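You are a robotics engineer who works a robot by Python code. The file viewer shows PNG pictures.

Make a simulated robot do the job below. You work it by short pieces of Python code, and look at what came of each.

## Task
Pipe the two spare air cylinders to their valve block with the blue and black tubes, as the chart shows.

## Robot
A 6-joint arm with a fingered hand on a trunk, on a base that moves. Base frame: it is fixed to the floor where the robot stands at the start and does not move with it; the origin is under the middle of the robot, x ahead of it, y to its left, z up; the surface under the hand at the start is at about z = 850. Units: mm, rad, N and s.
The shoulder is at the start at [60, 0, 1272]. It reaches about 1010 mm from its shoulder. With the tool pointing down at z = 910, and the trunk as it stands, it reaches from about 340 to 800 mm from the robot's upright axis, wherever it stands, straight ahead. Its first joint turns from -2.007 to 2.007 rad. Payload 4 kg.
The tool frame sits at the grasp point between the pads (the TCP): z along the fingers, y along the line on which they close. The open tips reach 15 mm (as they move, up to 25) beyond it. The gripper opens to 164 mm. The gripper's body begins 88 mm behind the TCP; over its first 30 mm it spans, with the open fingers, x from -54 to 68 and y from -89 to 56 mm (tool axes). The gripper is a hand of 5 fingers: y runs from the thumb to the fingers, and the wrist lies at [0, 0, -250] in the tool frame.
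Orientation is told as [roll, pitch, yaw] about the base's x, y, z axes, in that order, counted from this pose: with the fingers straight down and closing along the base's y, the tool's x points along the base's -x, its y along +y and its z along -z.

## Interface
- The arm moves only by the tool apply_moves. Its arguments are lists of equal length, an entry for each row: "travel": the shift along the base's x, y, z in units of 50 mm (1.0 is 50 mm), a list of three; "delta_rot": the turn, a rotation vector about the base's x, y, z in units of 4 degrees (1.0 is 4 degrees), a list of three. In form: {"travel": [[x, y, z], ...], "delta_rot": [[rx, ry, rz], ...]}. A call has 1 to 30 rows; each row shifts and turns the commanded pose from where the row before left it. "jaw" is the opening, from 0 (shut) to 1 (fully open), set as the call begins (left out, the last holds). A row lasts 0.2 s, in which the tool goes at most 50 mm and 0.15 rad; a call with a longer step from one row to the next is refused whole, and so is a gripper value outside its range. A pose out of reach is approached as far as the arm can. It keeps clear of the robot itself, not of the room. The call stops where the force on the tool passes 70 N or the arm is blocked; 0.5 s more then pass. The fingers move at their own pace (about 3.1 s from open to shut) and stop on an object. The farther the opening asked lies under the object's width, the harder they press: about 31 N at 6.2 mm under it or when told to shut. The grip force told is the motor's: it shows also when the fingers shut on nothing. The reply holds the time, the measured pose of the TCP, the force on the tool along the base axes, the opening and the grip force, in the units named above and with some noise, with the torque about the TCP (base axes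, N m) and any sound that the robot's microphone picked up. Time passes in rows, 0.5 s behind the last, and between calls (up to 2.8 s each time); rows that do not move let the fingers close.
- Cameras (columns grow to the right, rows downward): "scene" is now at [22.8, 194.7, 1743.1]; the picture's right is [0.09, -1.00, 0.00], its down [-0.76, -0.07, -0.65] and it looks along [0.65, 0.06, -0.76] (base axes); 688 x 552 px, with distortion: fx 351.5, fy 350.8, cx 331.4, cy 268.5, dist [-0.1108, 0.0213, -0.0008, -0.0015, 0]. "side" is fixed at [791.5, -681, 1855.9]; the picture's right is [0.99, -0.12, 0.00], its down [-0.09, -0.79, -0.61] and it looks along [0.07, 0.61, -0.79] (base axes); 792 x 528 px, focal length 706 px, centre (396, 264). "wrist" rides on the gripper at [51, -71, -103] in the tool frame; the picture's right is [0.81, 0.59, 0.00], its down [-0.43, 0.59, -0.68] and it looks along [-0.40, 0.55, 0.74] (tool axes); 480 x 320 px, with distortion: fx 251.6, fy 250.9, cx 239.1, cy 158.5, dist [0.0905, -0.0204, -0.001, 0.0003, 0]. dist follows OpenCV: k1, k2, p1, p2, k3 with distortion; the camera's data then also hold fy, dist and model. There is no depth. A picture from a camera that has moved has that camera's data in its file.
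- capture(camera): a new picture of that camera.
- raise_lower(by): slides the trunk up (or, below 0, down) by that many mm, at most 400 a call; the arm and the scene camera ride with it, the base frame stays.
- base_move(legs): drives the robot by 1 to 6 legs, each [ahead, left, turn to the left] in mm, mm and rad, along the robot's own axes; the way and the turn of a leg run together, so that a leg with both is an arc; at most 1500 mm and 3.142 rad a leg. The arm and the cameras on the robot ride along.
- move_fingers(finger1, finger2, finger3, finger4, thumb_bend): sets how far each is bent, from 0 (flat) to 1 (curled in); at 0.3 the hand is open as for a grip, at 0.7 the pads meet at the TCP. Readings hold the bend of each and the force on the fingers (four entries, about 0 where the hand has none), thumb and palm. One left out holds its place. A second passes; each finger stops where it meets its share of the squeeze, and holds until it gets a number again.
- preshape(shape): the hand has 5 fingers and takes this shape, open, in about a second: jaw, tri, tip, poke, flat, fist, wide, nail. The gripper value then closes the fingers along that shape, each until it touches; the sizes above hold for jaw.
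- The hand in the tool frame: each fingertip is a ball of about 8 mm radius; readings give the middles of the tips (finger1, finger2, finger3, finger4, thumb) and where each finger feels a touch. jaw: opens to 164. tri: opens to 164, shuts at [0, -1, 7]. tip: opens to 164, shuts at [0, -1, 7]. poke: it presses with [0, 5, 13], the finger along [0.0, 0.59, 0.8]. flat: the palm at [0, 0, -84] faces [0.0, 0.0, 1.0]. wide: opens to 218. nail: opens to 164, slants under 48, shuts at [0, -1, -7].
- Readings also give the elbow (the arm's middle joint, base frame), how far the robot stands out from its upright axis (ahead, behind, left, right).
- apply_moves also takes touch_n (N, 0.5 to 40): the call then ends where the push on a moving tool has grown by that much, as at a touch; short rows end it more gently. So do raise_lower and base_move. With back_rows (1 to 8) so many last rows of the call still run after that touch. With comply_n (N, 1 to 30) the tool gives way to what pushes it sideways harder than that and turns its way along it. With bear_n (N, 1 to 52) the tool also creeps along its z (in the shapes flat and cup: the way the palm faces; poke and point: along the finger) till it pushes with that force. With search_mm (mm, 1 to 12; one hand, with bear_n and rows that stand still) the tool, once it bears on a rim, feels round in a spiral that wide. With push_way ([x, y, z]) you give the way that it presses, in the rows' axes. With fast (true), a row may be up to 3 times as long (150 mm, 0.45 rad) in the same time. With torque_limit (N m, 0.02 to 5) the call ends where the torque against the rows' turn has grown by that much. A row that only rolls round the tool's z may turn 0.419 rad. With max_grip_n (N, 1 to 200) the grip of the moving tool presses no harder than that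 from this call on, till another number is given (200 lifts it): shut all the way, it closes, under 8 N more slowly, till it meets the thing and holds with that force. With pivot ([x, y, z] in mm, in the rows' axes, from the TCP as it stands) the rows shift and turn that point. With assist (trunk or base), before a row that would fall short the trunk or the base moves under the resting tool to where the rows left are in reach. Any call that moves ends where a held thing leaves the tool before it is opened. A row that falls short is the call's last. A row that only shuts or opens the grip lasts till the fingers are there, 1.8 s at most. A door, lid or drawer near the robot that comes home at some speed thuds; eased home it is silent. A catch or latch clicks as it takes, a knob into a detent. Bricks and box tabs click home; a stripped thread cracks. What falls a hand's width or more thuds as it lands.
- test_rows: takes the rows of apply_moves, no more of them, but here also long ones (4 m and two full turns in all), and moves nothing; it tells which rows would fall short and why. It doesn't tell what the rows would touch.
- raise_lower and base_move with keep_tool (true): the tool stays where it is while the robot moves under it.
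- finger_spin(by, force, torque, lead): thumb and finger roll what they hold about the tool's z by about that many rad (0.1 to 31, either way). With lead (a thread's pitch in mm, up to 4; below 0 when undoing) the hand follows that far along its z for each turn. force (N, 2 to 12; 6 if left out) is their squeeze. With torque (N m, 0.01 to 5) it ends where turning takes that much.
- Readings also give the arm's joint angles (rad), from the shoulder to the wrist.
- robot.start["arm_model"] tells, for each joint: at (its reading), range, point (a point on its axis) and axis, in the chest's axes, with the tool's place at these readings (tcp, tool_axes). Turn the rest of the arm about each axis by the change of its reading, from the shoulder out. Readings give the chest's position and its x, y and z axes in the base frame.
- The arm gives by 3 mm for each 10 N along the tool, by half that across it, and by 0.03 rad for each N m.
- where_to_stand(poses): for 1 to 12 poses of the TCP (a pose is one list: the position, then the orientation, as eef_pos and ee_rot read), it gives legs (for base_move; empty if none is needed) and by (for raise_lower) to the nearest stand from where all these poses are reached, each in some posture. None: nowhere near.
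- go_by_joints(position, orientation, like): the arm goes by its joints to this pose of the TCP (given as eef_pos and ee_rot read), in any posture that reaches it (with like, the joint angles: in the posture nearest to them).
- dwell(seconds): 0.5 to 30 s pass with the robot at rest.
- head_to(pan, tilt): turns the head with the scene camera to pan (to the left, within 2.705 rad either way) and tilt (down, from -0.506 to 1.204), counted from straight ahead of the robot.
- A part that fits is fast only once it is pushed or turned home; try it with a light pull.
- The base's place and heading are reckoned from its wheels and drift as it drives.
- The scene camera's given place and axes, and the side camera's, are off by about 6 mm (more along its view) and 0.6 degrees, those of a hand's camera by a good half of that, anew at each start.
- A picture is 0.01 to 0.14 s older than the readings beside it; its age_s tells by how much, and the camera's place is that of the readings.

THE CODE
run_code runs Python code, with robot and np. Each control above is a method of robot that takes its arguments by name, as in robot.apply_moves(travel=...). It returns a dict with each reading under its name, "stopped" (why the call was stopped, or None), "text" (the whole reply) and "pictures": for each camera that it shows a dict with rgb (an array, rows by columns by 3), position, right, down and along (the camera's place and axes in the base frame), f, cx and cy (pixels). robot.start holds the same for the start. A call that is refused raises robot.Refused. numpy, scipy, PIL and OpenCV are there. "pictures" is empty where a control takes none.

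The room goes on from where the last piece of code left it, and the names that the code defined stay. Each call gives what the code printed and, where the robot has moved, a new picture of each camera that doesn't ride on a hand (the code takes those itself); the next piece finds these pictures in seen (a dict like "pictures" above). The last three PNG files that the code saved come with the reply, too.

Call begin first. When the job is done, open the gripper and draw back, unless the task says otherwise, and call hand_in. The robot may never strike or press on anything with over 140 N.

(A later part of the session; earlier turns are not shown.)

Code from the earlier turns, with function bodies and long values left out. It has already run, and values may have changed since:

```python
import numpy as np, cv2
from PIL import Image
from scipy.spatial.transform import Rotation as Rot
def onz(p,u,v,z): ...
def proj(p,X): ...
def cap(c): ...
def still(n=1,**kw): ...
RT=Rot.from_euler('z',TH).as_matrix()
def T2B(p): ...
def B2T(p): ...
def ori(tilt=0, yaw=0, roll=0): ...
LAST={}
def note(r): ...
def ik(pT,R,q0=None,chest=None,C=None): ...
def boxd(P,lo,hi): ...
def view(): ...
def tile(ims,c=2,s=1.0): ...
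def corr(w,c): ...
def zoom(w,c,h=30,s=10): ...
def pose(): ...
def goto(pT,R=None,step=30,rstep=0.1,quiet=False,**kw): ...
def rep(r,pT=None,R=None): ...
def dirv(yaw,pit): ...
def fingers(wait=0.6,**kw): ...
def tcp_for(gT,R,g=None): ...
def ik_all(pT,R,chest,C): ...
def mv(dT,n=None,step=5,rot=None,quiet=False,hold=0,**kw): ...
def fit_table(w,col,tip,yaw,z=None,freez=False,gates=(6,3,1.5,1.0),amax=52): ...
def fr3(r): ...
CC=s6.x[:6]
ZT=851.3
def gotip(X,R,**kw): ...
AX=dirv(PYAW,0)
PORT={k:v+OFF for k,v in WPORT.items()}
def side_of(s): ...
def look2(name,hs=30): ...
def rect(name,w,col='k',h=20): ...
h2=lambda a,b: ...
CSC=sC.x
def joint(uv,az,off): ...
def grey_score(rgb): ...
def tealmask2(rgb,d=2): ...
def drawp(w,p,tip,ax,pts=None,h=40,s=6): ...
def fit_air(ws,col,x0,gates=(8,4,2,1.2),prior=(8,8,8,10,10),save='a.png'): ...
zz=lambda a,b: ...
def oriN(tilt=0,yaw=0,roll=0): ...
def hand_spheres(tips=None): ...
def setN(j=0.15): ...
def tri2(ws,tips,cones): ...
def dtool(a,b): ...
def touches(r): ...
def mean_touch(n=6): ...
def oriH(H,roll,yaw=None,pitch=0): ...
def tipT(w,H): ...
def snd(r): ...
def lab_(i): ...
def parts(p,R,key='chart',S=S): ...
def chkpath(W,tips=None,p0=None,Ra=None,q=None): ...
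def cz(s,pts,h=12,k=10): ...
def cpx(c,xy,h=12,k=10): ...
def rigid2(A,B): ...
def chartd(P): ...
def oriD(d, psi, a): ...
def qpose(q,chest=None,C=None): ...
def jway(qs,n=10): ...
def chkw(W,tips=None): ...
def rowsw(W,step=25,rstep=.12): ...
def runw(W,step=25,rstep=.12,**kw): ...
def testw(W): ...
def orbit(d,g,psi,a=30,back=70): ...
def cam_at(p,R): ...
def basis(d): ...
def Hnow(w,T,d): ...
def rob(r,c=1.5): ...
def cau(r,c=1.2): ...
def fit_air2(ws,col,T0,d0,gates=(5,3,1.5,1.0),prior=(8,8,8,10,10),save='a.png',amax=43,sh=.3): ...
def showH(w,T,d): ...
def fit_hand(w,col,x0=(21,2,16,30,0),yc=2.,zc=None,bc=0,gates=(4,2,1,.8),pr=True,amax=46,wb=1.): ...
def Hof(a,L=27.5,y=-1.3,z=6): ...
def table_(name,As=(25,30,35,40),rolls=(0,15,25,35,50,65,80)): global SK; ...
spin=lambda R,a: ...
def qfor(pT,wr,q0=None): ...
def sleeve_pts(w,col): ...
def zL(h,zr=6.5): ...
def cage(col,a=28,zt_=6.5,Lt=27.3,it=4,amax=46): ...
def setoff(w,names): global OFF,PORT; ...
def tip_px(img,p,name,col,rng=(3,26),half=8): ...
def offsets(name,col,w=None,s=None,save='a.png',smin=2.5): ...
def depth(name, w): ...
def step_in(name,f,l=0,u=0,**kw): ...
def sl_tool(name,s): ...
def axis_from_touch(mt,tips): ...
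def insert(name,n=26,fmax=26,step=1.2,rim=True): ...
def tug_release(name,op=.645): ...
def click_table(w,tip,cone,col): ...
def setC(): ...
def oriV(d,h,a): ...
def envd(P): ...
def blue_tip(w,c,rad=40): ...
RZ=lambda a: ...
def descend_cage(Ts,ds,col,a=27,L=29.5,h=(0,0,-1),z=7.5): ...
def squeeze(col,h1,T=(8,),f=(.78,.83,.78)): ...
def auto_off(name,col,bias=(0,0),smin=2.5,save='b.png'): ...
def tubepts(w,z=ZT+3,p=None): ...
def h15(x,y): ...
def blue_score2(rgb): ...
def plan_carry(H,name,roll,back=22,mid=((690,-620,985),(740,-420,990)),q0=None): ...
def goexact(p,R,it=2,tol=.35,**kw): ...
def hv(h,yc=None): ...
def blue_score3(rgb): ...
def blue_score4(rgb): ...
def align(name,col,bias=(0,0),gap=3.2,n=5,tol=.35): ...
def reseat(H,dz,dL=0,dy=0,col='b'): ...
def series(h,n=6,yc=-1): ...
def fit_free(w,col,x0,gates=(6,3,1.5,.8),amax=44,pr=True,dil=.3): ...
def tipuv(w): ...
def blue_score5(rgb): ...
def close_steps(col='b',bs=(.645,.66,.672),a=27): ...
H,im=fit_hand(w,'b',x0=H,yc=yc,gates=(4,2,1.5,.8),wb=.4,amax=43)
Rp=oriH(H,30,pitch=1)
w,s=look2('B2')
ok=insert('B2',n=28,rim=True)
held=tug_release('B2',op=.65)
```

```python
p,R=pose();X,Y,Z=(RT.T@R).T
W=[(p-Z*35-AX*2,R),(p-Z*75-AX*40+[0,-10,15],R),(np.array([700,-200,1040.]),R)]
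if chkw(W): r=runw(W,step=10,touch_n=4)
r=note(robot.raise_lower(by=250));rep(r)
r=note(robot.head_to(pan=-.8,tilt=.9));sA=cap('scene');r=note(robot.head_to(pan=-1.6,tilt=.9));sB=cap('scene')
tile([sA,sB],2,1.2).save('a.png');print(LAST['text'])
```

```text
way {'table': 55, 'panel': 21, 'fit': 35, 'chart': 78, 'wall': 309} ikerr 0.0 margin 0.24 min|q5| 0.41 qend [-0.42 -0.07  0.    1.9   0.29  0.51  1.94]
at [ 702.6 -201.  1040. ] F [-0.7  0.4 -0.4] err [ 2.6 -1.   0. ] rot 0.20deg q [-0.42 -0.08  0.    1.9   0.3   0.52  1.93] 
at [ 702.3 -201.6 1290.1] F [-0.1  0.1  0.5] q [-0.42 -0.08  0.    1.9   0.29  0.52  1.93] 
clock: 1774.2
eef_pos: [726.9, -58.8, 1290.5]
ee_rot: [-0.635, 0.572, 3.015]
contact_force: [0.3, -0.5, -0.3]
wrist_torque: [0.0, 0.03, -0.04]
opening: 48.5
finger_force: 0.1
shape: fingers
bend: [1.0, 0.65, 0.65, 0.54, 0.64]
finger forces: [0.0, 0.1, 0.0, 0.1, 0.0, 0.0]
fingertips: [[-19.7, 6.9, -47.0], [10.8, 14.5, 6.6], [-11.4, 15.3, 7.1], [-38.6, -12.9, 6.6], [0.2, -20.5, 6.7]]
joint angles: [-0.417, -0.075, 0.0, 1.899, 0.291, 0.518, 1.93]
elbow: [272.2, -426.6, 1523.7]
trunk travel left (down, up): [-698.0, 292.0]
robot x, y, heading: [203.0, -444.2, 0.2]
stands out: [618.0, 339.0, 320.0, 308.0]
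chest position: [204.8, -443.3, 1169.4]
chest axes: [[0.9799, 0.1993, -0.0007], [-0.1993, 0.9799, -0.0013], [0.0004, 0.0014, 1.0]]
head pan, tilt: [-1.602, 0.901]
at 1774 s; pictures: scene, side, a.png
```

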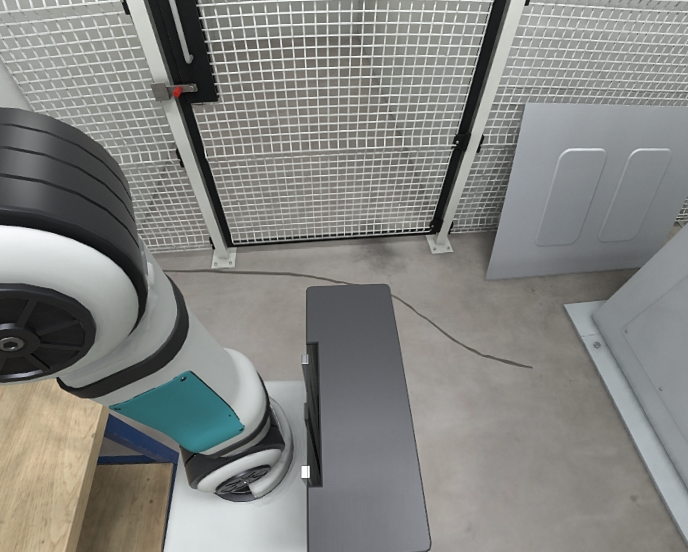

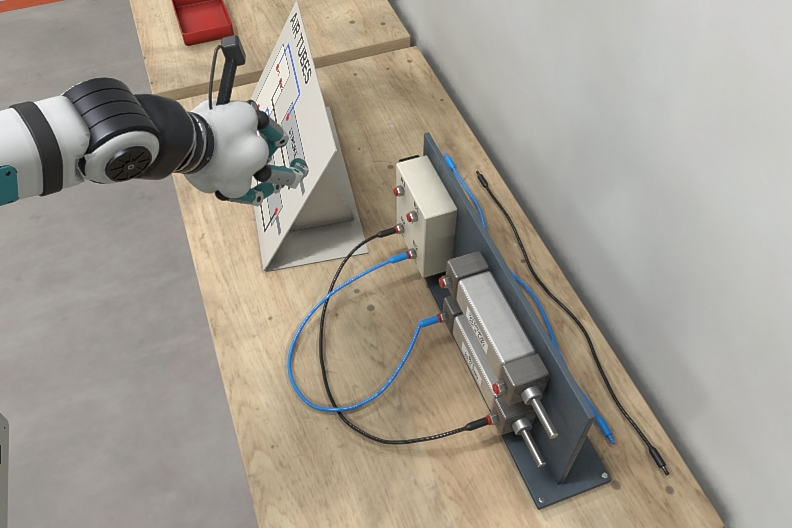

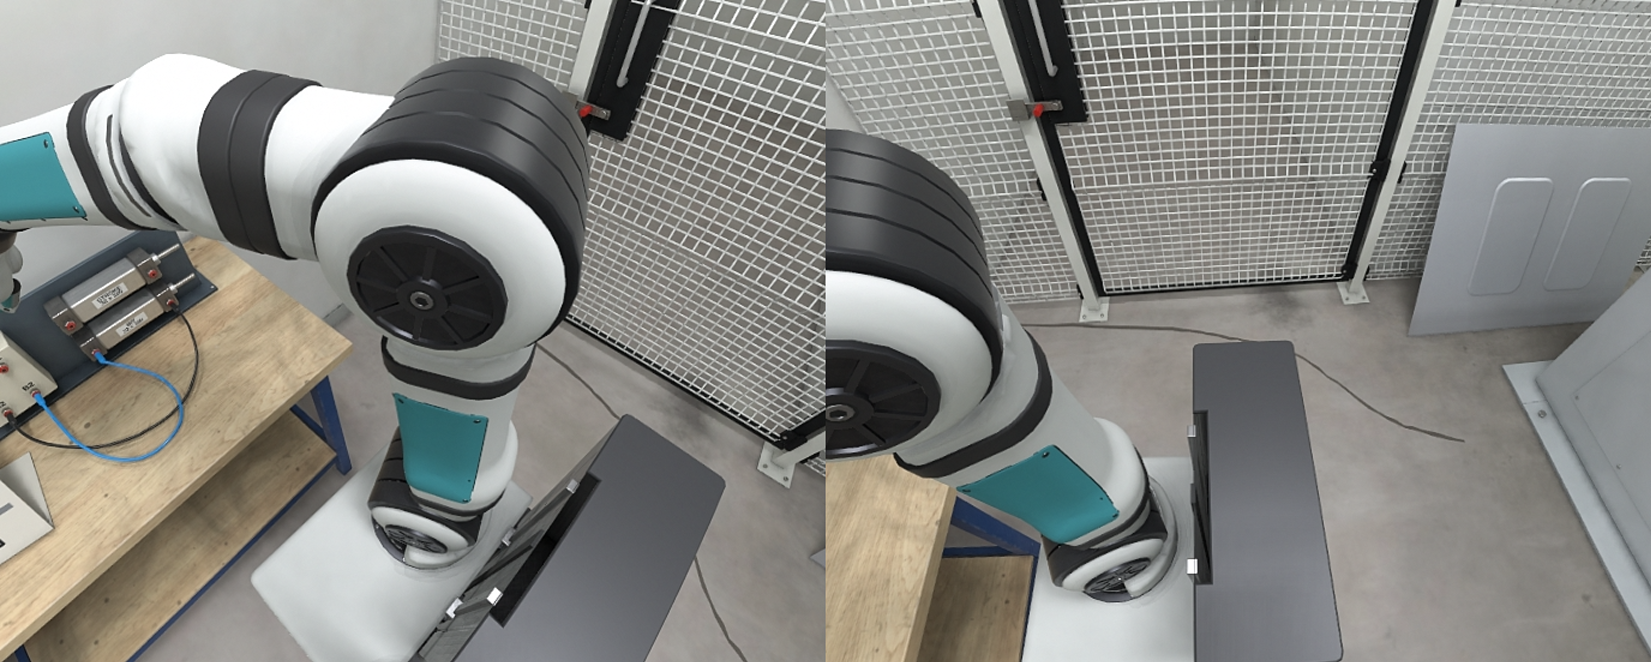

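```python
pB=corr(sB,CSC);pA=corr(sA,CSC)
for nm,uv in dict(post1=(224,267),post2=(440,252),fenceL=(160,252),sheet=(487,280),mach=(565,304),mach2=(660,500)).items(): print(nm,B2T(onz(pB,*uv,0)).round(0))
print('leg',B2T(onz(pA,345/1.2,472/1.2,0)).round(0),'corner',B2T(onz(pA,352/1.2,345/1.2,ZT)).round(0),'wall foot',B2T(onz(pA,335/1.2,325/1.2,0)).round(0))
print('lock',B2T(onz(pB,170,92,1000)).round(0))
r=note(robot.head_to(pan=.1,tilt=1.0));s=cap('side');ps=side_of(s)
for nm,uv in dict(btip=(613,443),brear=(598,417),ktip=(667,474),krear=(651,447),base1=(610,477),base2=(540,508),ltipb=(446,154),ltipk=(477,171)).items(): print(nm,B2T(onz(ps,*uv,ZT+5)).round(0))
```

```text
post1 [  629. -1681.     0.]
post2 [ -690. -1748.     0.]
fenceL [ 1057. -1817.    -0.]
sheet [ -924. -1522.     0.]
mach [-1346. -1330.     0.]
mach2 [-1365.  -328.     0.]
leg [ 619. -596.   -0.] corner [ 557. -672.  851.] wall foot [ 1191. -1049.     0.]
lock [  645. -1803.  1000.]
btip [1083. -498.  856.]
brear [1082. -453.  856.]
ktip [1135. -565.  856.]
krear [1134. -521.  856.]
base1 [1054. -544.  856.]
base2 [ 938. -553.  856.]
ltipb [1063.  167.  856.]
ltipk [1105.  101.  856.]
at 1776 s; pictures: scene, side
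```

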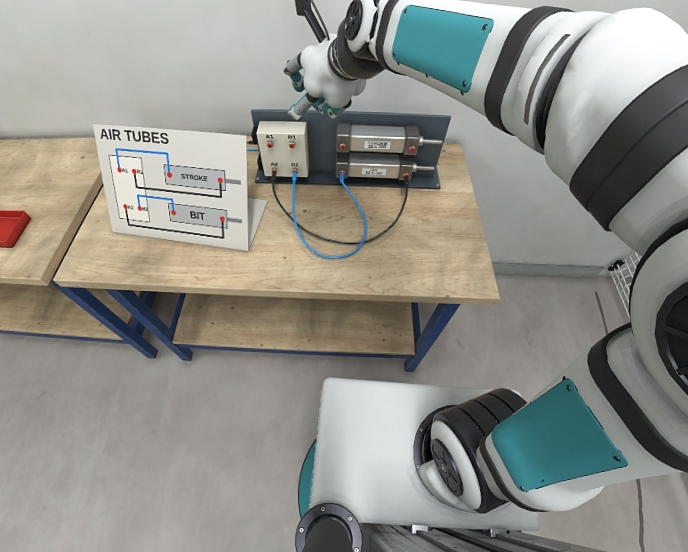

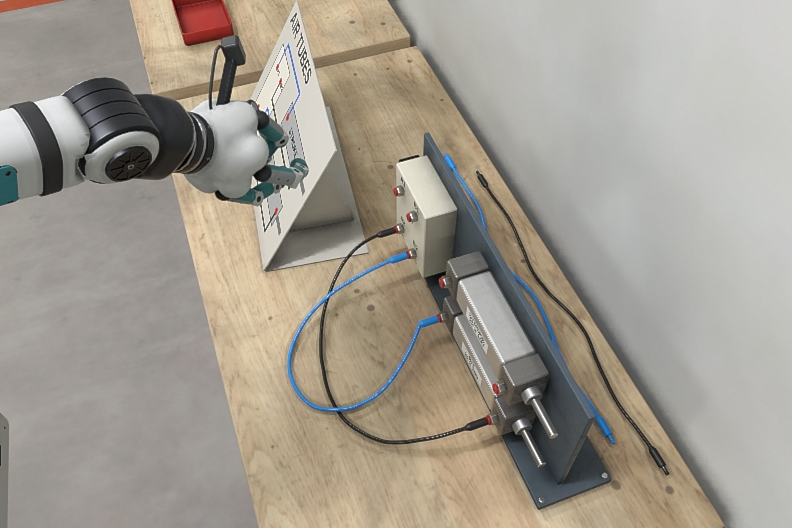

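```python
def chest(): 
    C_=RT.T@np.array(LAST['chest axes']).T;return B2T(LAST['chest position']),np.degrees(np.arctan2(C_[1,0],C_[0,0]))
def drive(u,v,hd=None,**kw):
    c,h=chest();d=np.array([u,v])-c[:2];a=np.radians(h);legs=[]
    if np.linalg.norm(d)>4: legs.append([d[0]*np.cos(a)+d[1]*np.sin(a),-d[0]*np.sin(a)+d[1]*np.cos(a),0])
    if hd is not None and abs(hd-h)>.3: legs.append([0,0,np.radians(hd-h)])
    r=note(robot.base_move(legs=[list(map(float,l)) for l in legs],**kw));c,h=chest();print('chest',c.round(0),'hd %.1f'%h,r['stopped'] or '');return r
r=drive(130,-1090,70)
sA=cap('scene');r=note(robot.head_to(pan=-1.0,tilt=.9));sB=cap('scene');r=note(robot.head_to(pan=-.3,tilt=.9));tile([sA,sB],2).save('a.png')
```

```text
chest [  130. -1084.  1168.] hd 73.1
at 1786 s; pictures: scene, side, a.png
```

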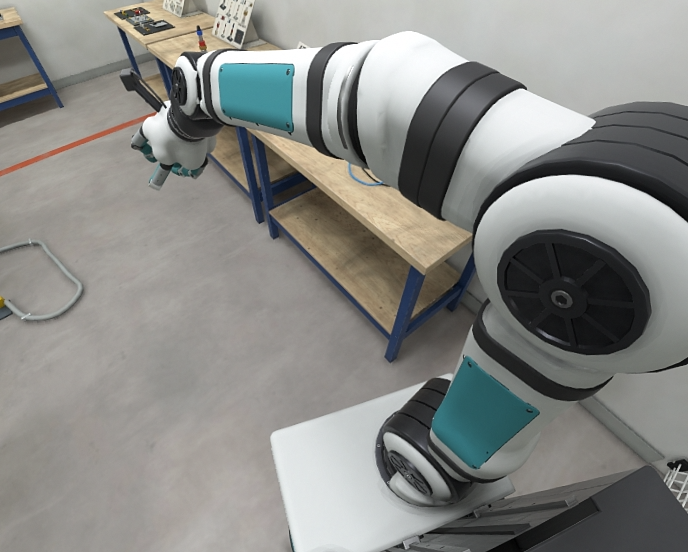

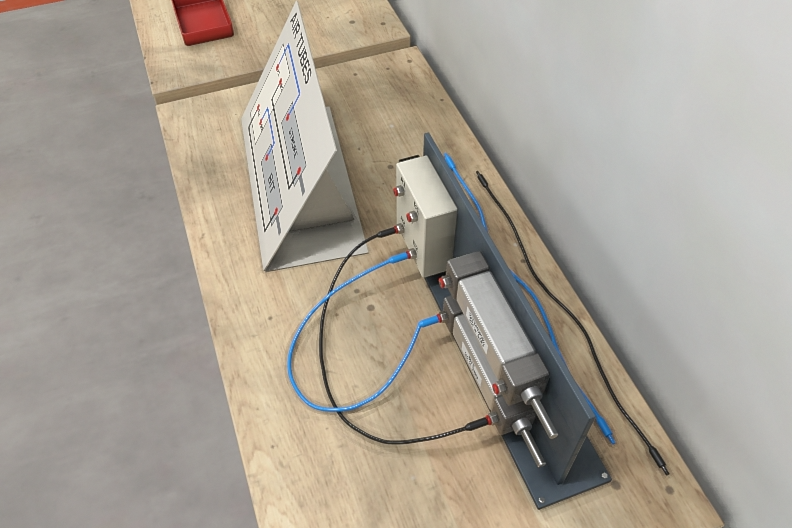

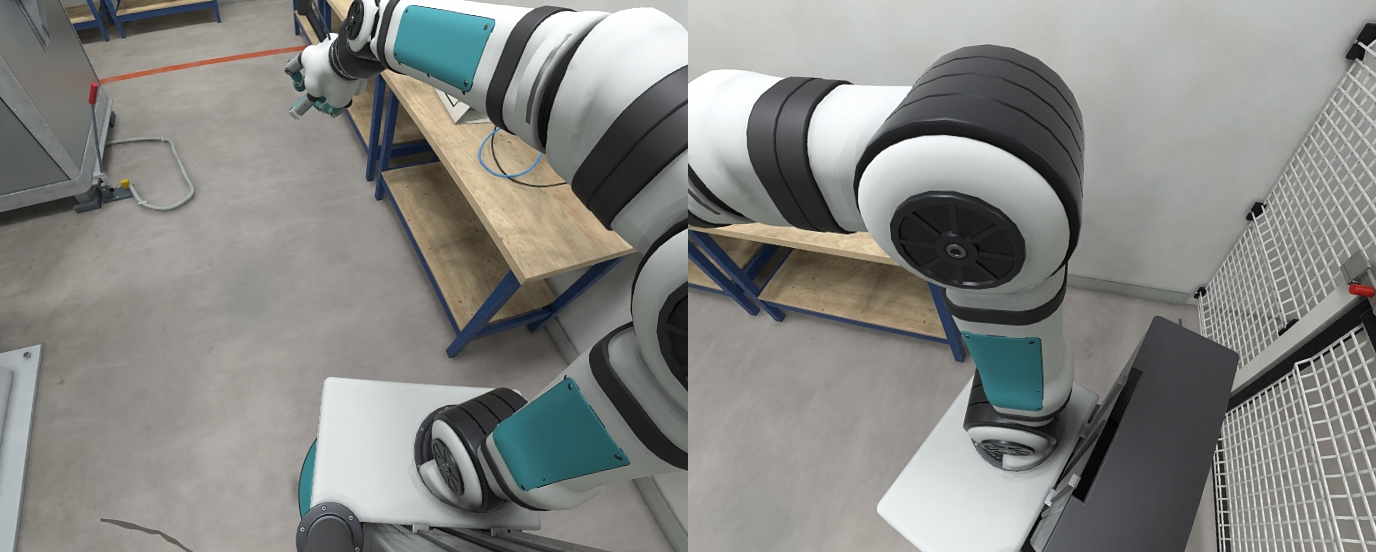

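```python
r=drive(720,-1095)
r=note(robot.head_to(pan=-.2,tilt=.85));sc=cap('scene');ps=corr(sc,CSC)
im=cv2.resize(sc['rgb'],None,fx=2,fy=2,interpolation=cv2.INTER_CUBIC)
for X_ in [[562,-676,ZT],[1054,-544,864],[938,-553,864],PORT['SR'],PORT['BR'],[1083,-498,856],[1135,-565,856]]:
    uv=proj(ps,T2B(X_))*2+.5;cv2.drawMarker(im,tuple(int(x) for x in uv),(255,0,0),cv2.MARKER_CROSS,12,1)
Image.fromarray(im).save('a.png');print(pose()[0],LAST['joint angles'])
```

```text
chest [  713. -1088.  1168.] hd 73.4 
[ 620.82 -443.09 1290.83] [-0.417, -0.075, 0.0, 1.899, 0.291, 0.518, 1.93]
at 1791 s; pictures: scene, side, a.png
```

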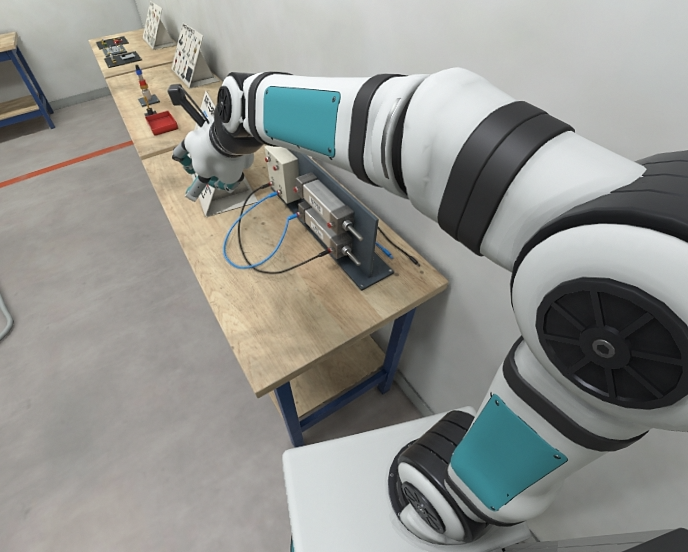

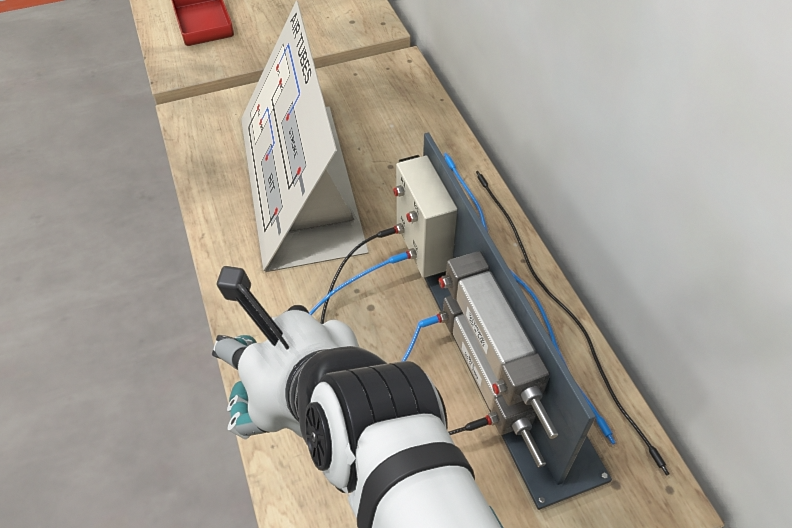

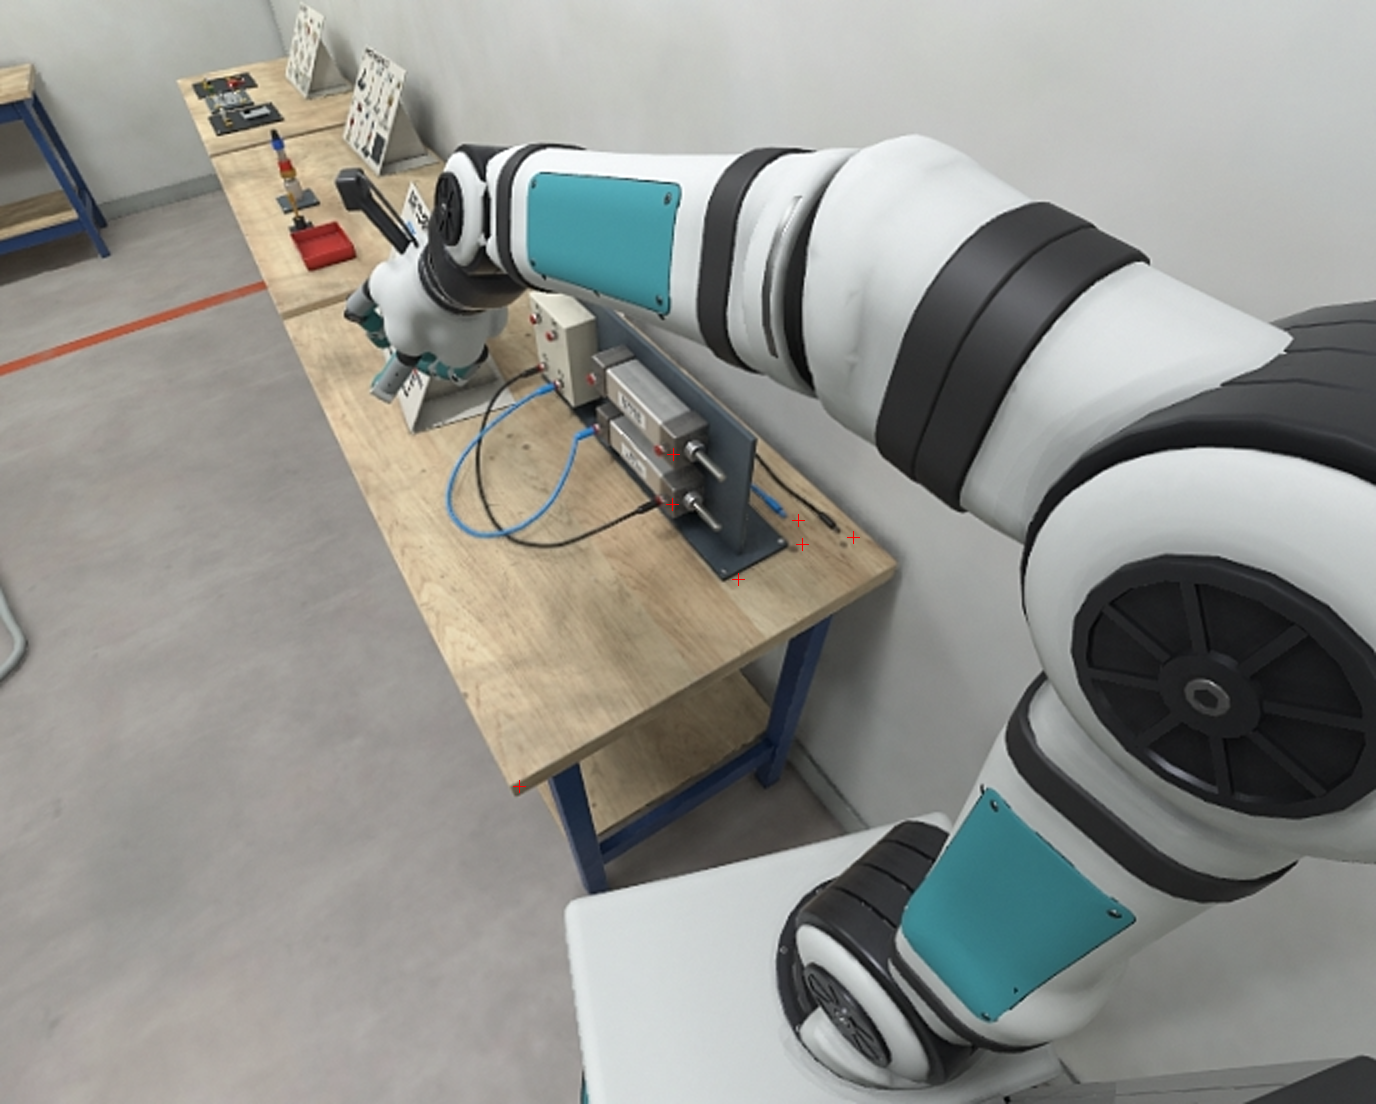

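```python
Rv=oriN(0,-115);qv,e=ik([1000,-640,1020],Rv,[.6,.4,0,1.5,0,1.1,1.0]);qv[6]=(qv[6]+np.pi)%(2*np.pi)-np.pi;print(qv.round(2),e)
print(ik_all([1083,-474,866],oriN(0,-110),np.array(LAST['chest position']),np.array(LAST['chest axes']).T))
print(ik_all([1083,-474,866],ori(0,-90),np.array(LAST['chest position']),np.array(LAST['chest axes']).T))
print(ik_all([700,-600,866],oriN(0,-180),np.array(LAST['chest position']),np.array(LAST['chest axes']).T))
```

```text
[ 0.31  0.29  0.    1.97  0.    0.88 -1.74] 1.3431238290882983e-13
[array([ 0.27,  0.98,  0.  ,  1.25,  0.  ,  0.91, -1.79]), array([ 0.27,  0.98,  0.  ,  1.25, -3.14, -0.91,  1.36])]
[array([0.27, 0.98, 0.  , 1.25, 0.  , 0.91, 1.01]), array([ 0.27,  0.98,  0.  ,  1.25, -3.14, -0.91, -2.13])]
[array([-0.36,  0.52,  0.  ,  2.14,  0.  ,  0.48,  0.07])]
at 1791 s; pictures: none, as the robot has not moved
```

```python
q0=np.array(LAST['joint angles']);qv,e=ik([970,-660,1030],Rv,qv)
qm=qfor([800,-600,1150],(0,1.0,0),q0)
W=jway([q0,qm,qv])
if chkw(W): r=runw(W,step=35,rstep=.14)
w=view();Image.fromarray(w['rgb']).resize((960,640),Image.LANCZOS).save('c.png')
```

```text
way {'table': 163, 'panel': 66, 'fit': 151, 'chart': 458, 'wall': 154} ikerr 0.0 margin 0.24 min|q5| 0.53 qend [ 0.28  0.19  0.    2.07  0.    0.88 -1.71]
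at [ 968.3 -658.9 1028.7] F [-0.  -0.6  0. ] err [-1.7  1.1 -1.3] rot 0.20deg q [ 0.28  0.19  0.    2.08  0.    0.88 -1.7 ]
at 1798 s; pictures: scene, side, c.png
```

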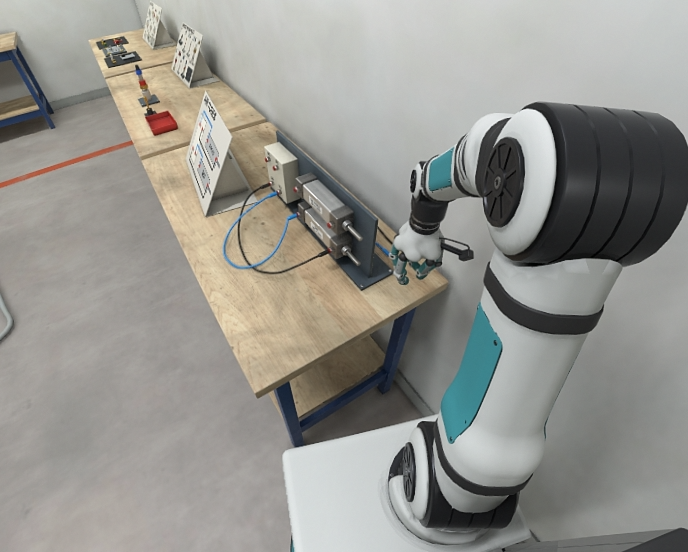

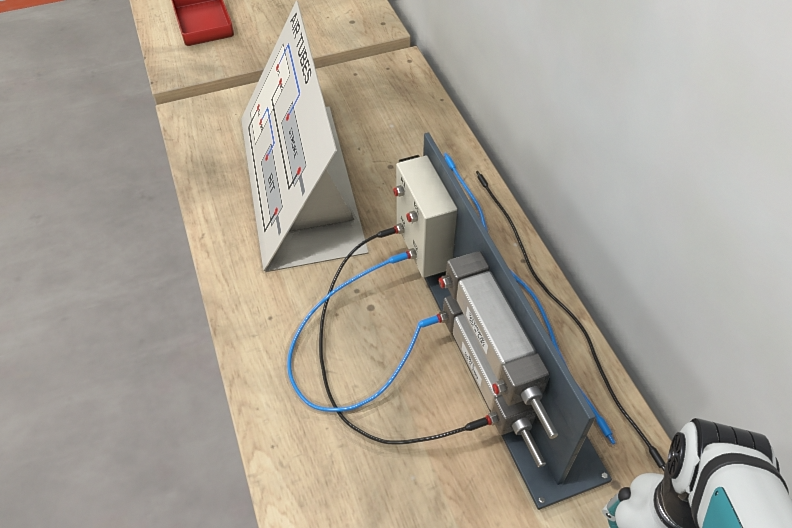

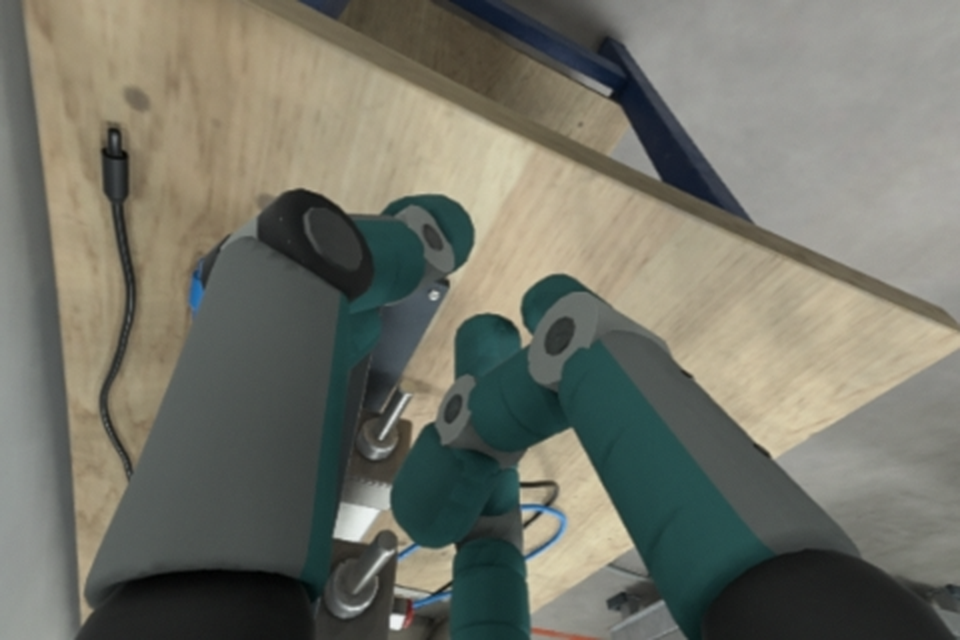

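```python
p=corr(w,CC)
for nm,uv,z in (('rear edge',(25,10),ZT),('rear edge',(50,250),ZT),('rear edge',(78,600),ZT),('ktip',(113,128),ZT+6),('krear',(117,203),ZT+6),('right edge',(300,28),ZT),('right edge',(700,215),ZT),('corner',(950,330),ZT),('screw',(434,295),ZT+10)): print(nm,B2T(onz(p,*h2(*uv),z)).round(0))
w0=w;W=[(np.array([990,-640,1140.]),Rv),(np.array([1020,-540,1140.]),oriN(0,-115))]
if chkw(W): r=runw(W,step=25)
w=view();Image.fromarray(w['rgb']).resize((1440,960),Image.LANCZOS).save('c.png')
```

```text
rear edge [1162. -580.  851.]
rear edge [1155. -434.  851.]
rear edge [1114.  208.  851.]
ktip [1124. -544.  857.]
krear [1120. -496.  857.]
right edge [1055. -636.  851.]
right edge [ 810. -654.  851.]
corner [ 580. -665.  851.]
screw [ 931. -524.  861.]
way {'table': 189, 'panel': 51, 'fit': 156, 'chart': 501, 'wall': 104} ikerr 0.0 margin 0.16 min|q5| 0.95 qend [ 0.24  0.4   0.    1.49 -0.    1.25 -1.66]
at [1021.4 -541.  1142.2] F [ 0.6  0.6 -1.3] err [ 1.4 -1.   2.2] rot 0.11deg q [ 0.24  0.39  0.    1.5   0.    1.25 -1.67]
at 1801 s; pictures: scene, side, c.png
```

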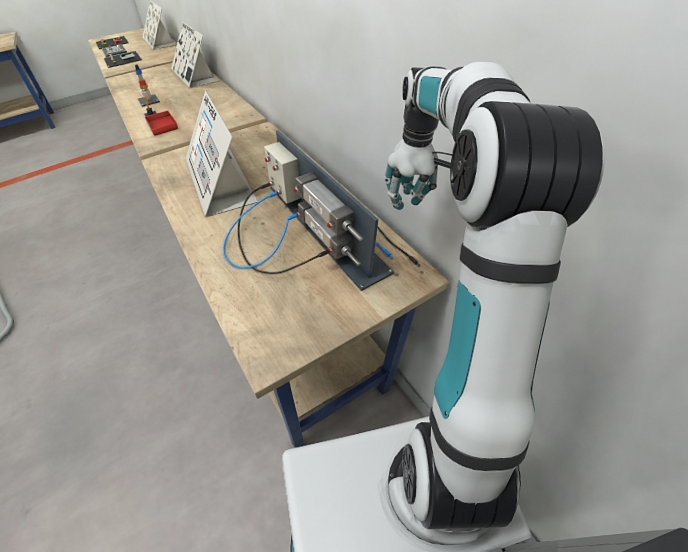

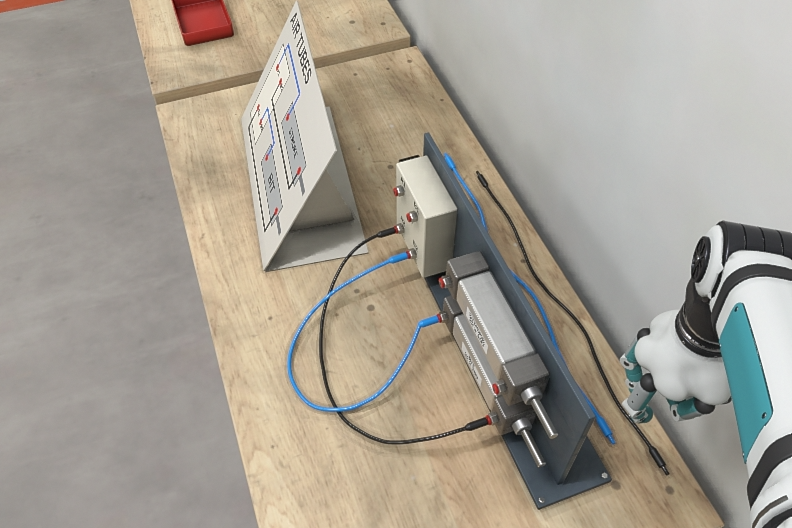

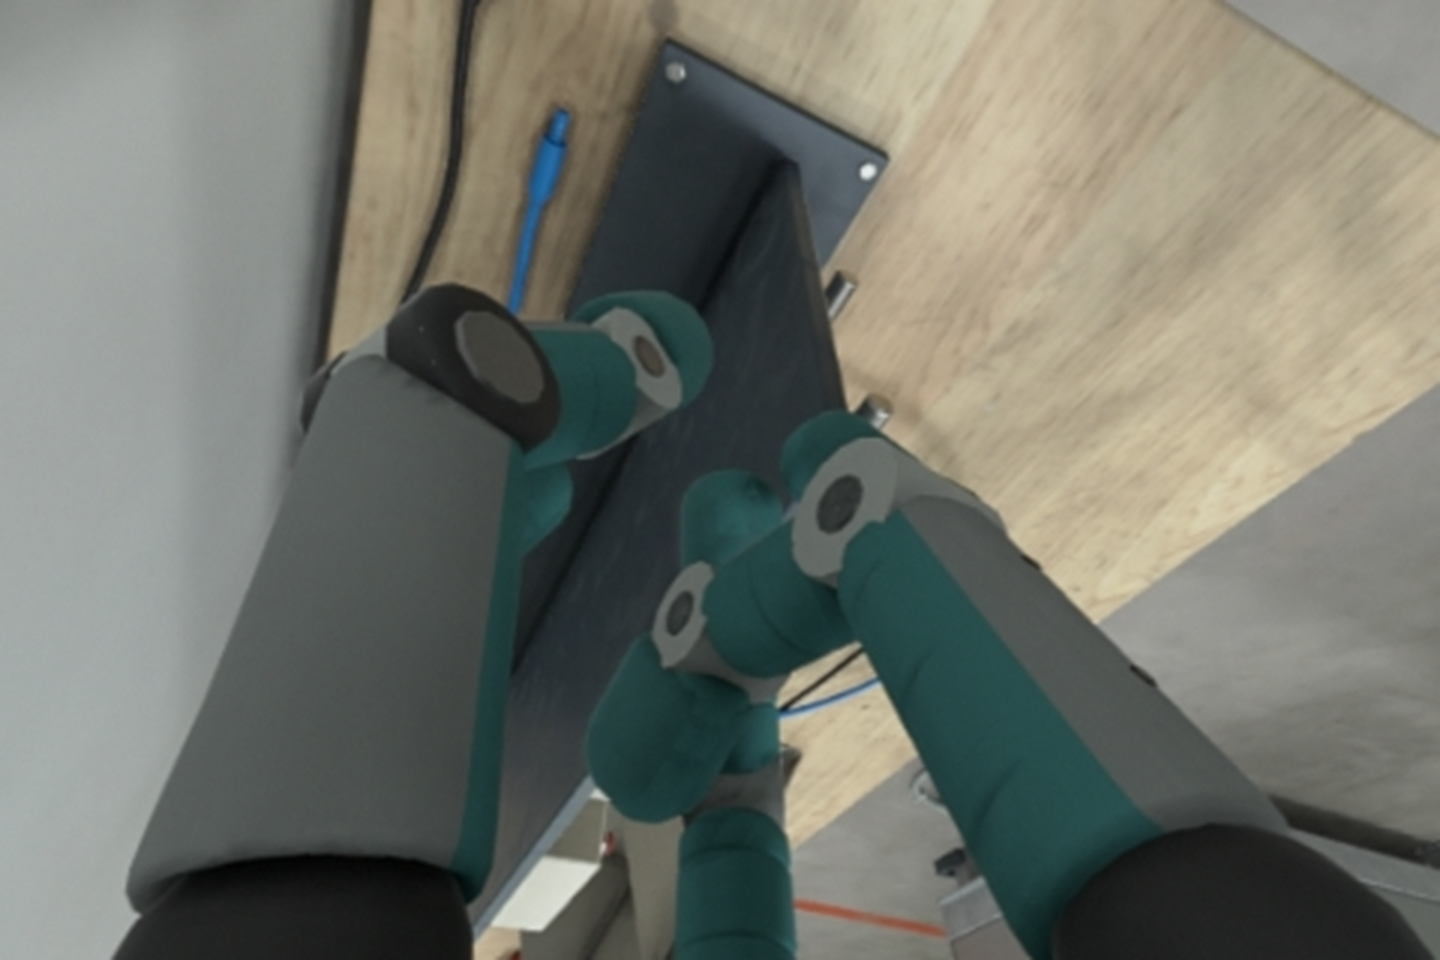

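```python
p=corr(w,CC);h3=lambda x,y:((x+.5)/3-.5,(y+.5)/3-.5)
M={}
for nm,uv,z in (('rear1',(372,10),ZT),('rear2',(329,350),ZT),('btip',(563,110),ZT+6),('brear',(537,205),ZT+6),('btube',(515,305),ZT+3),('ktube1',(470,10),ZT+3),('ktube2',(452,180),ZT+3),('ktube3',(415,285),ZT+3),('cornR',(668,40),ZT+10),('cornF',(888,156),ZT+10),('edge',(572,300),ZT+10),('platefoot',(783,160),ZT+10),('platefoot2',(515,665),ZT+10),('screw',(867,171),ZT+11)):
    M[nm]=B2T(onz(p,*h3(*uv),z));print(nm,M[nm].round(0))
def clr_rear(pT,R,tips=None,q=None):
    S=hand_spheres(tips);P=np.array(pT)+S[:,:3]@(RT.T@R).T;rad=S[:,3]
    e=M['edge']-M['cornR'];e[2]=0;e/=np.linalg.norm(e);n=np.array([e[1],-e[0],0]);Q=np.c_[(P-M['cornR'])@n,(P-M['cornR'])@e,P[:,2]]
    pf=(M['platefoot']-M['cornR']);pf=np.array([pf@n,pf@e]);re=(M['rear1']-M['cornR'])@n
    o=dict(table=P[:,2]-ZT,foot=boxd(Q,[-120,0,850],[0,600,ZT+11]),plate=boxd(Q,[pf[0]-14,pf[1],850],[pf[0],600,1080]),cyl=boxd(Q,[pf[0]-75,pf[1]+5,895],[pf[0],600,1050]),wall=re+12-Q[:,0])
    return {k:int(round((v-rad).min())) for k,v in o.items()}
tipsC=[[-19.7,6.9,-47],[12.5,17,6.7],[-12.5,17,6.7],[-36,-12,6.7],[0,-21,6.7]]
cb=(M['btip']+M['brear'])/2;cb=M['btip']+(M['brear']-M['btip'])*.6
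for yaw in (-85,-100,-110,-120):
  for lean in (0,8):
    R=oriN(0,yaw,0);R=RT@Rot.from_euler('y',-lean,degrees=True).as_matrix()@RT.T@R
    print(yaw,lean,clr_rear(tcp_for(cb+[0,0,3],R,np.array([0,-1.5,6.7])),R,tipsC))
```

```text
rear1 [1157. -471.  851.]
rear2 [1144. -280.  851.]
btip [1072. -477.  857.]
brear [1067. -428.  857.]
btube [1059. -365.  854.]
ktube1 [1120. -493.  854.]
ktube2 [1108. -417.  854.]
ktube3 [1110. -350.  854.]
cornR [1041. -527.  861.]
cornF [ 926. -535.  861.]
edge [1032. -388.  861.]
platefoot [ 970. -509.  861.]
platefoot2 [941. -25. 861.]
screw [ 931. -525.  862.]
-85 0 {'table': 1, 'foot': 0, 'plate': 42, 'cyl': 46, 'wall': 6}
-85 8 {'table': -2, 'foot': -4, 'plate': 8, 'cyl': 20, 'wall': 24}
-100 0 {'table': 1, 'foot': -2, 'plate': 42, 'cyl': 45, 'wall': 22}
-100 8 {'table': -2, 'foot': -5, 'plate': 8, 'cyl': 20, 'wall': 40}
-110 0 {'table': 1, 'foot': -3, 'plate': 42, 'cyl': 42, 'wall': 34}
-110 8 {'table': -3, 'foot': -7, 'plate': 8, 'cyl': 20, 'wall': 47}
-120 0 {'table': 1, 'foot': -3, 'plate': 41, 'cyl': 41, 'wall': 33}
-120 8 {'table': -3, 'foot': -7, 'plate': 8, 'cyl': 21, 'wall': 49}
at 1801 s; pictures: none, as the robot has not moved
```

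```python
r=note(still(1,max_grip_n=10));fingers(finger2=.645,finger3=.645,thumb_bend=.635,wait=.5)
Rb=oriN(0,-100)
W=[(np.array([1062,-500,1120.]),Rb),(np.array([1066,-470,1000.]),Rb),(np.array([1069,-450,905.]),Rb)]
for x in W: print(clr_rear(*x))
r=runw(W,step=15,touch_n=4);w=view();Image.fromarray(w['rgb']).resize((960,640),Image.LANCZOS).save('c.png')
blue_score=blue_score4
T,yw,im=fit_table(w,'b',M['btip'],-85,z=ZT+6,gates=(6,3,1.5,1.0),amax=44);Image.fromarray(im).save('a.png')
```

```text
{'table': 253, 'foot': 242, 'plate': 68, 'cyl': 89, 'wall': 31}
{'table': 133, 'foot': 123, 'plate': 43, 'cyl': 43, 'wall': 25}
{'table': 38, 'foot': 30, 'plate': 47, 'cyl': 47, 'wall': 21}
at [1066.9 -451.7  902.1] F [ 0.2 -0.1  0.4] err [-2.1 -1.7 -2.9] rot 0.31deg q [ 0.24  0.95  0.    1.21 -0.    0.99 -1.92] 
sleeve tip [1071.3 -475.5  857.3] yaw -86.6 n 118 rms 0.17
at 1815 s; pictures: scene, side, c.png, a.png
```

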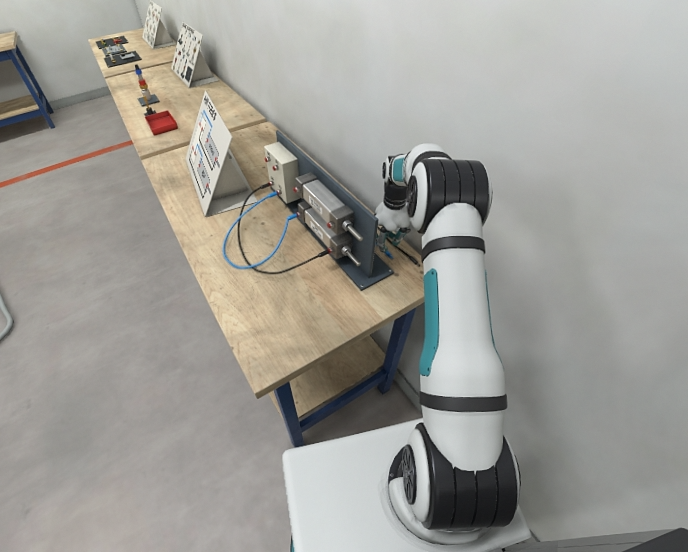

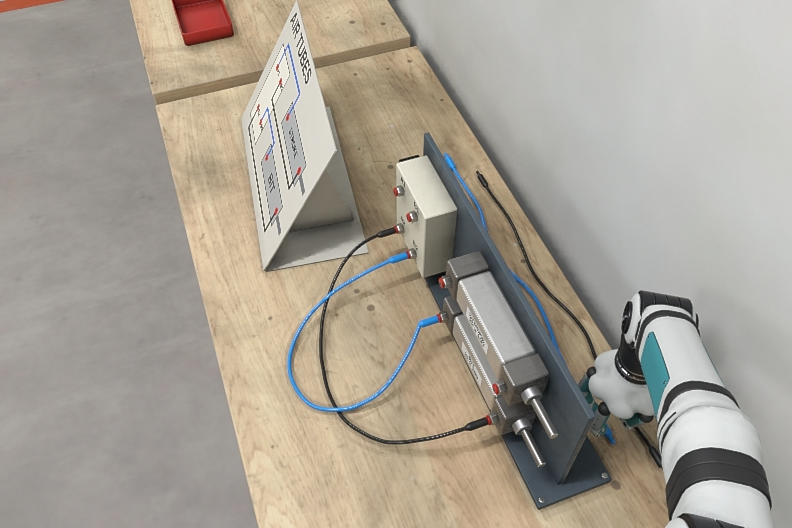

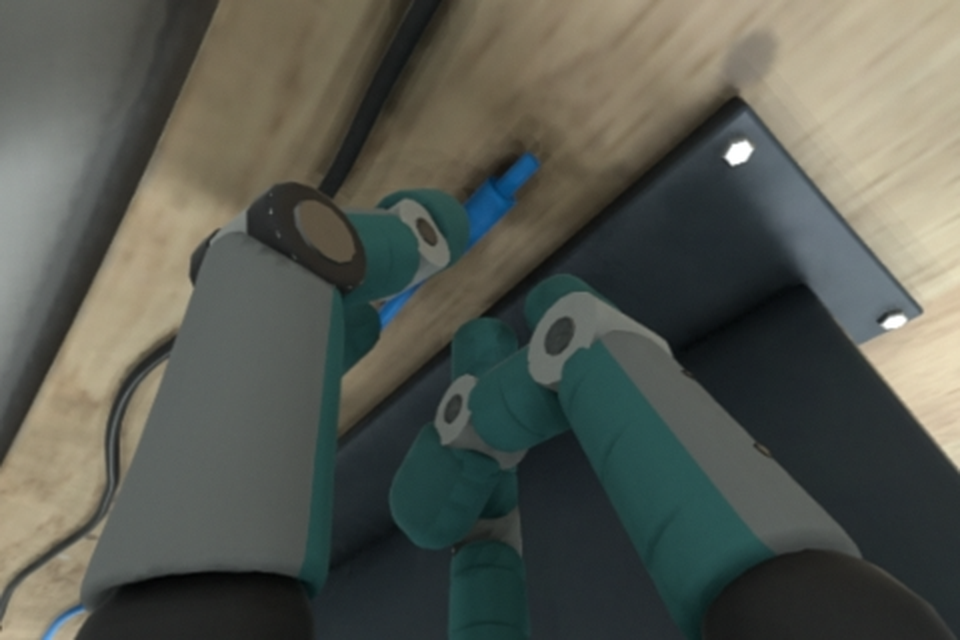

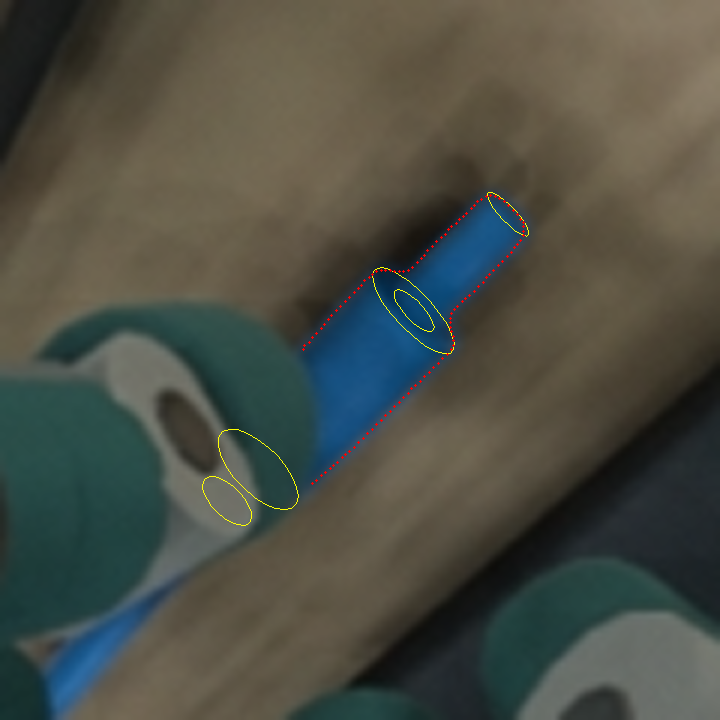

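```python
Rb=oriN(0,-96);g=T-dirv(yw,0)*28;c=tcp_for([g[0],g[1],0],Rb,np.array([0,-1.0,0]))
r=goto([c[0],c[1],882],Rb,step=5,touch_n=3)
e=np.array([c[0],c[1],0])-pose()[0];e[2]=0
r=mv(e+[0,0,-20],step=1,touch_n=1.5);fr3(r)
r=mv([0,0,.6],quiet=True,hold=2)
r=fingers(finger2=.672,finger3=.672,thumb_bend=.672,wait=.6);r=fingers(finger2=.78,finger3=.83,thumb_bend=.78,wait=1.2);fr3(r);print(pose()[0])
w=view();Image.fromarray(zoom(w,(255,135),70,5)).save('a.png')
```

```text
at [1071.4 -447.   883.8] F [-0.8  0.4 -0.2] err [2.8 0.5 1.8] rot 0.27deg q [ 0.24  0.99  0.    1.18  0.    0.97 -1.99] 
at [1070.7 -448.4  865.2] F [ 0.1 -0.   0.6] q [ 0.24  1.02  0.    1.17  0.    0.95 -1.99] STOP stopped in row 20: the force on the tool changed by as much as was asked; the commanded pose now lies on the row's line, as far along as the tool got
open 49.6 grip 0.3 tips [[13.0, 16.4, 6.6], [-10.6, 16.3, 7.0], [0.0, -22.1, 7.0]] ff [0.0, 0.0, 0.0, 0.0, 0.2, 0.1] F [ 0.1 -0.   0.6] []
open 45.4 grip 4.5 tips [[6.3, 8.0, 4.8], [-6.8, 7.8, 4.1], [0.1, -13.7, 5.4]] ff [0.1, 4.1, 0.1, 0.1, 4.9, 0.0] F [ 0.9 -0.8  0. ] ['touch: [-, [3.7, 4.8, 5.4], -, -, [0.4, -6.7, 9.4]]']
[1069.8  -446.91  867.33]
at 1826 s; pictures: scene, side, a.png
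```

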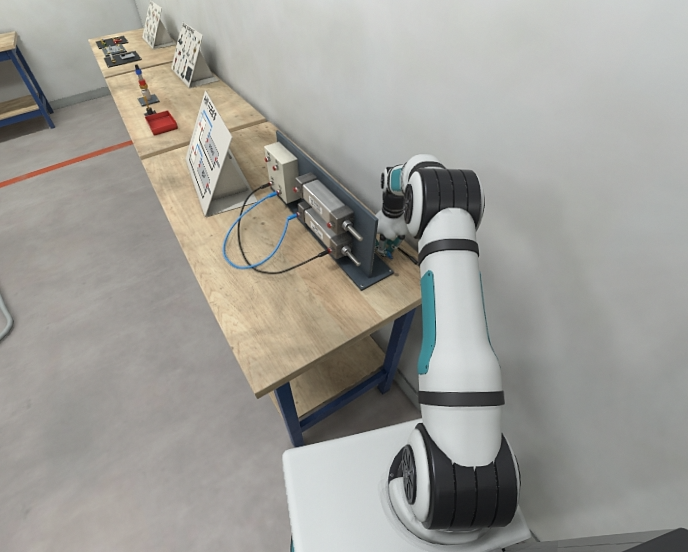

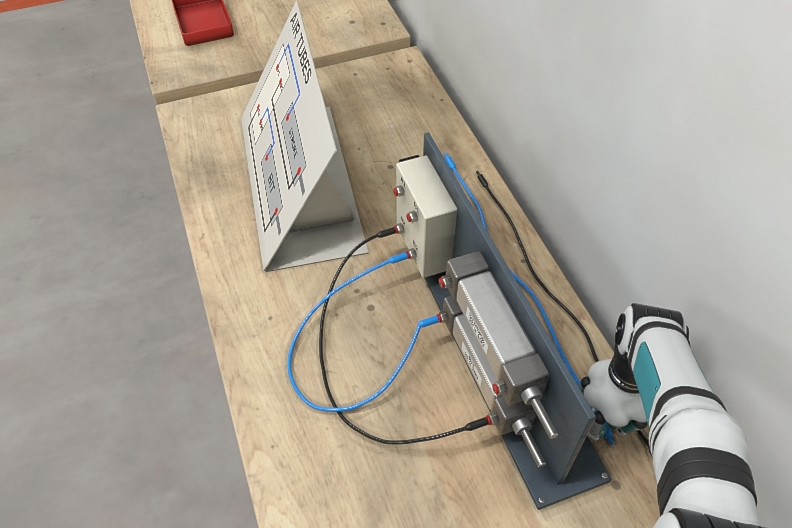

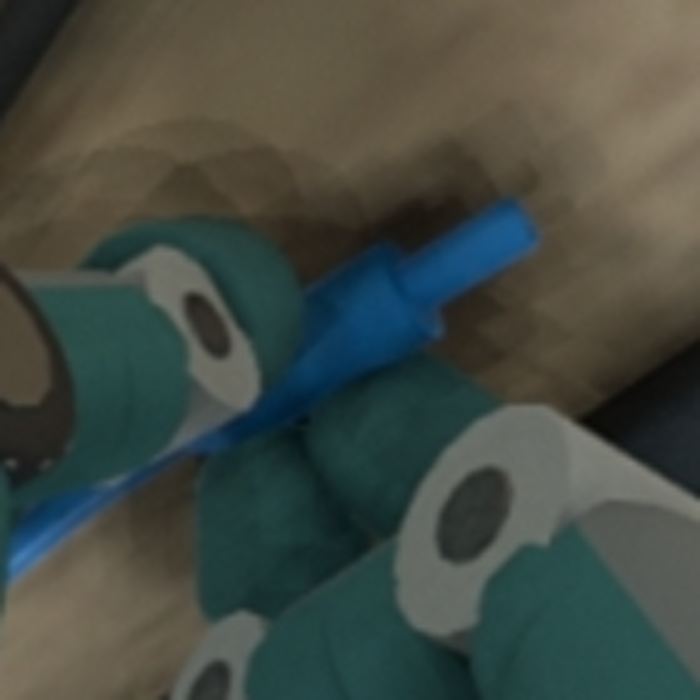

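```python
r=goto([1075,-520,867],Rb,step=8,touch_n=4);fr3(r);ims=[zoom(cap('wrist'),(255,135),70,4)]
if not r['stopped']:
    r=runw([(np.array([1072,-570,867.]),oriN(0,-110)),(np.array([1040,-598,867.]),oriN(0,-145))],step=8,rstep=.08,touch_n=4);fr3(r);ims.append(zoom(cap('wrist'),(255,135),70,4))
tile(ims,2).save('a.png')
```

```text
at [1070.6 -470.   868.6] F [ 0.1 -0.4  0.9] err [-4.4 50.   1.6] rot 0.31deg q [ 0.25  0.96  0.    1.28  0.    0.9  -2.  ] STOP stopped in row 4: the held thing left the tool; the commanded pose is now the measured one
open 45.4 grip 4.2 tips [[6.3, 8.0, 4.8], [-6.8, 7.8, 4.1], [0.1, -13.7, 5.4]] ff [0.0, 4.4, 0.0, 0.0, 4.3, 0.0] F [ 0.1 -0.4  0.9] ['touch: [-, [3.1, 4.6, 7.4], -, -, [0.5, -7.0, 8.7]]']
at 1828 s; pictures: scene, side, a.png
```

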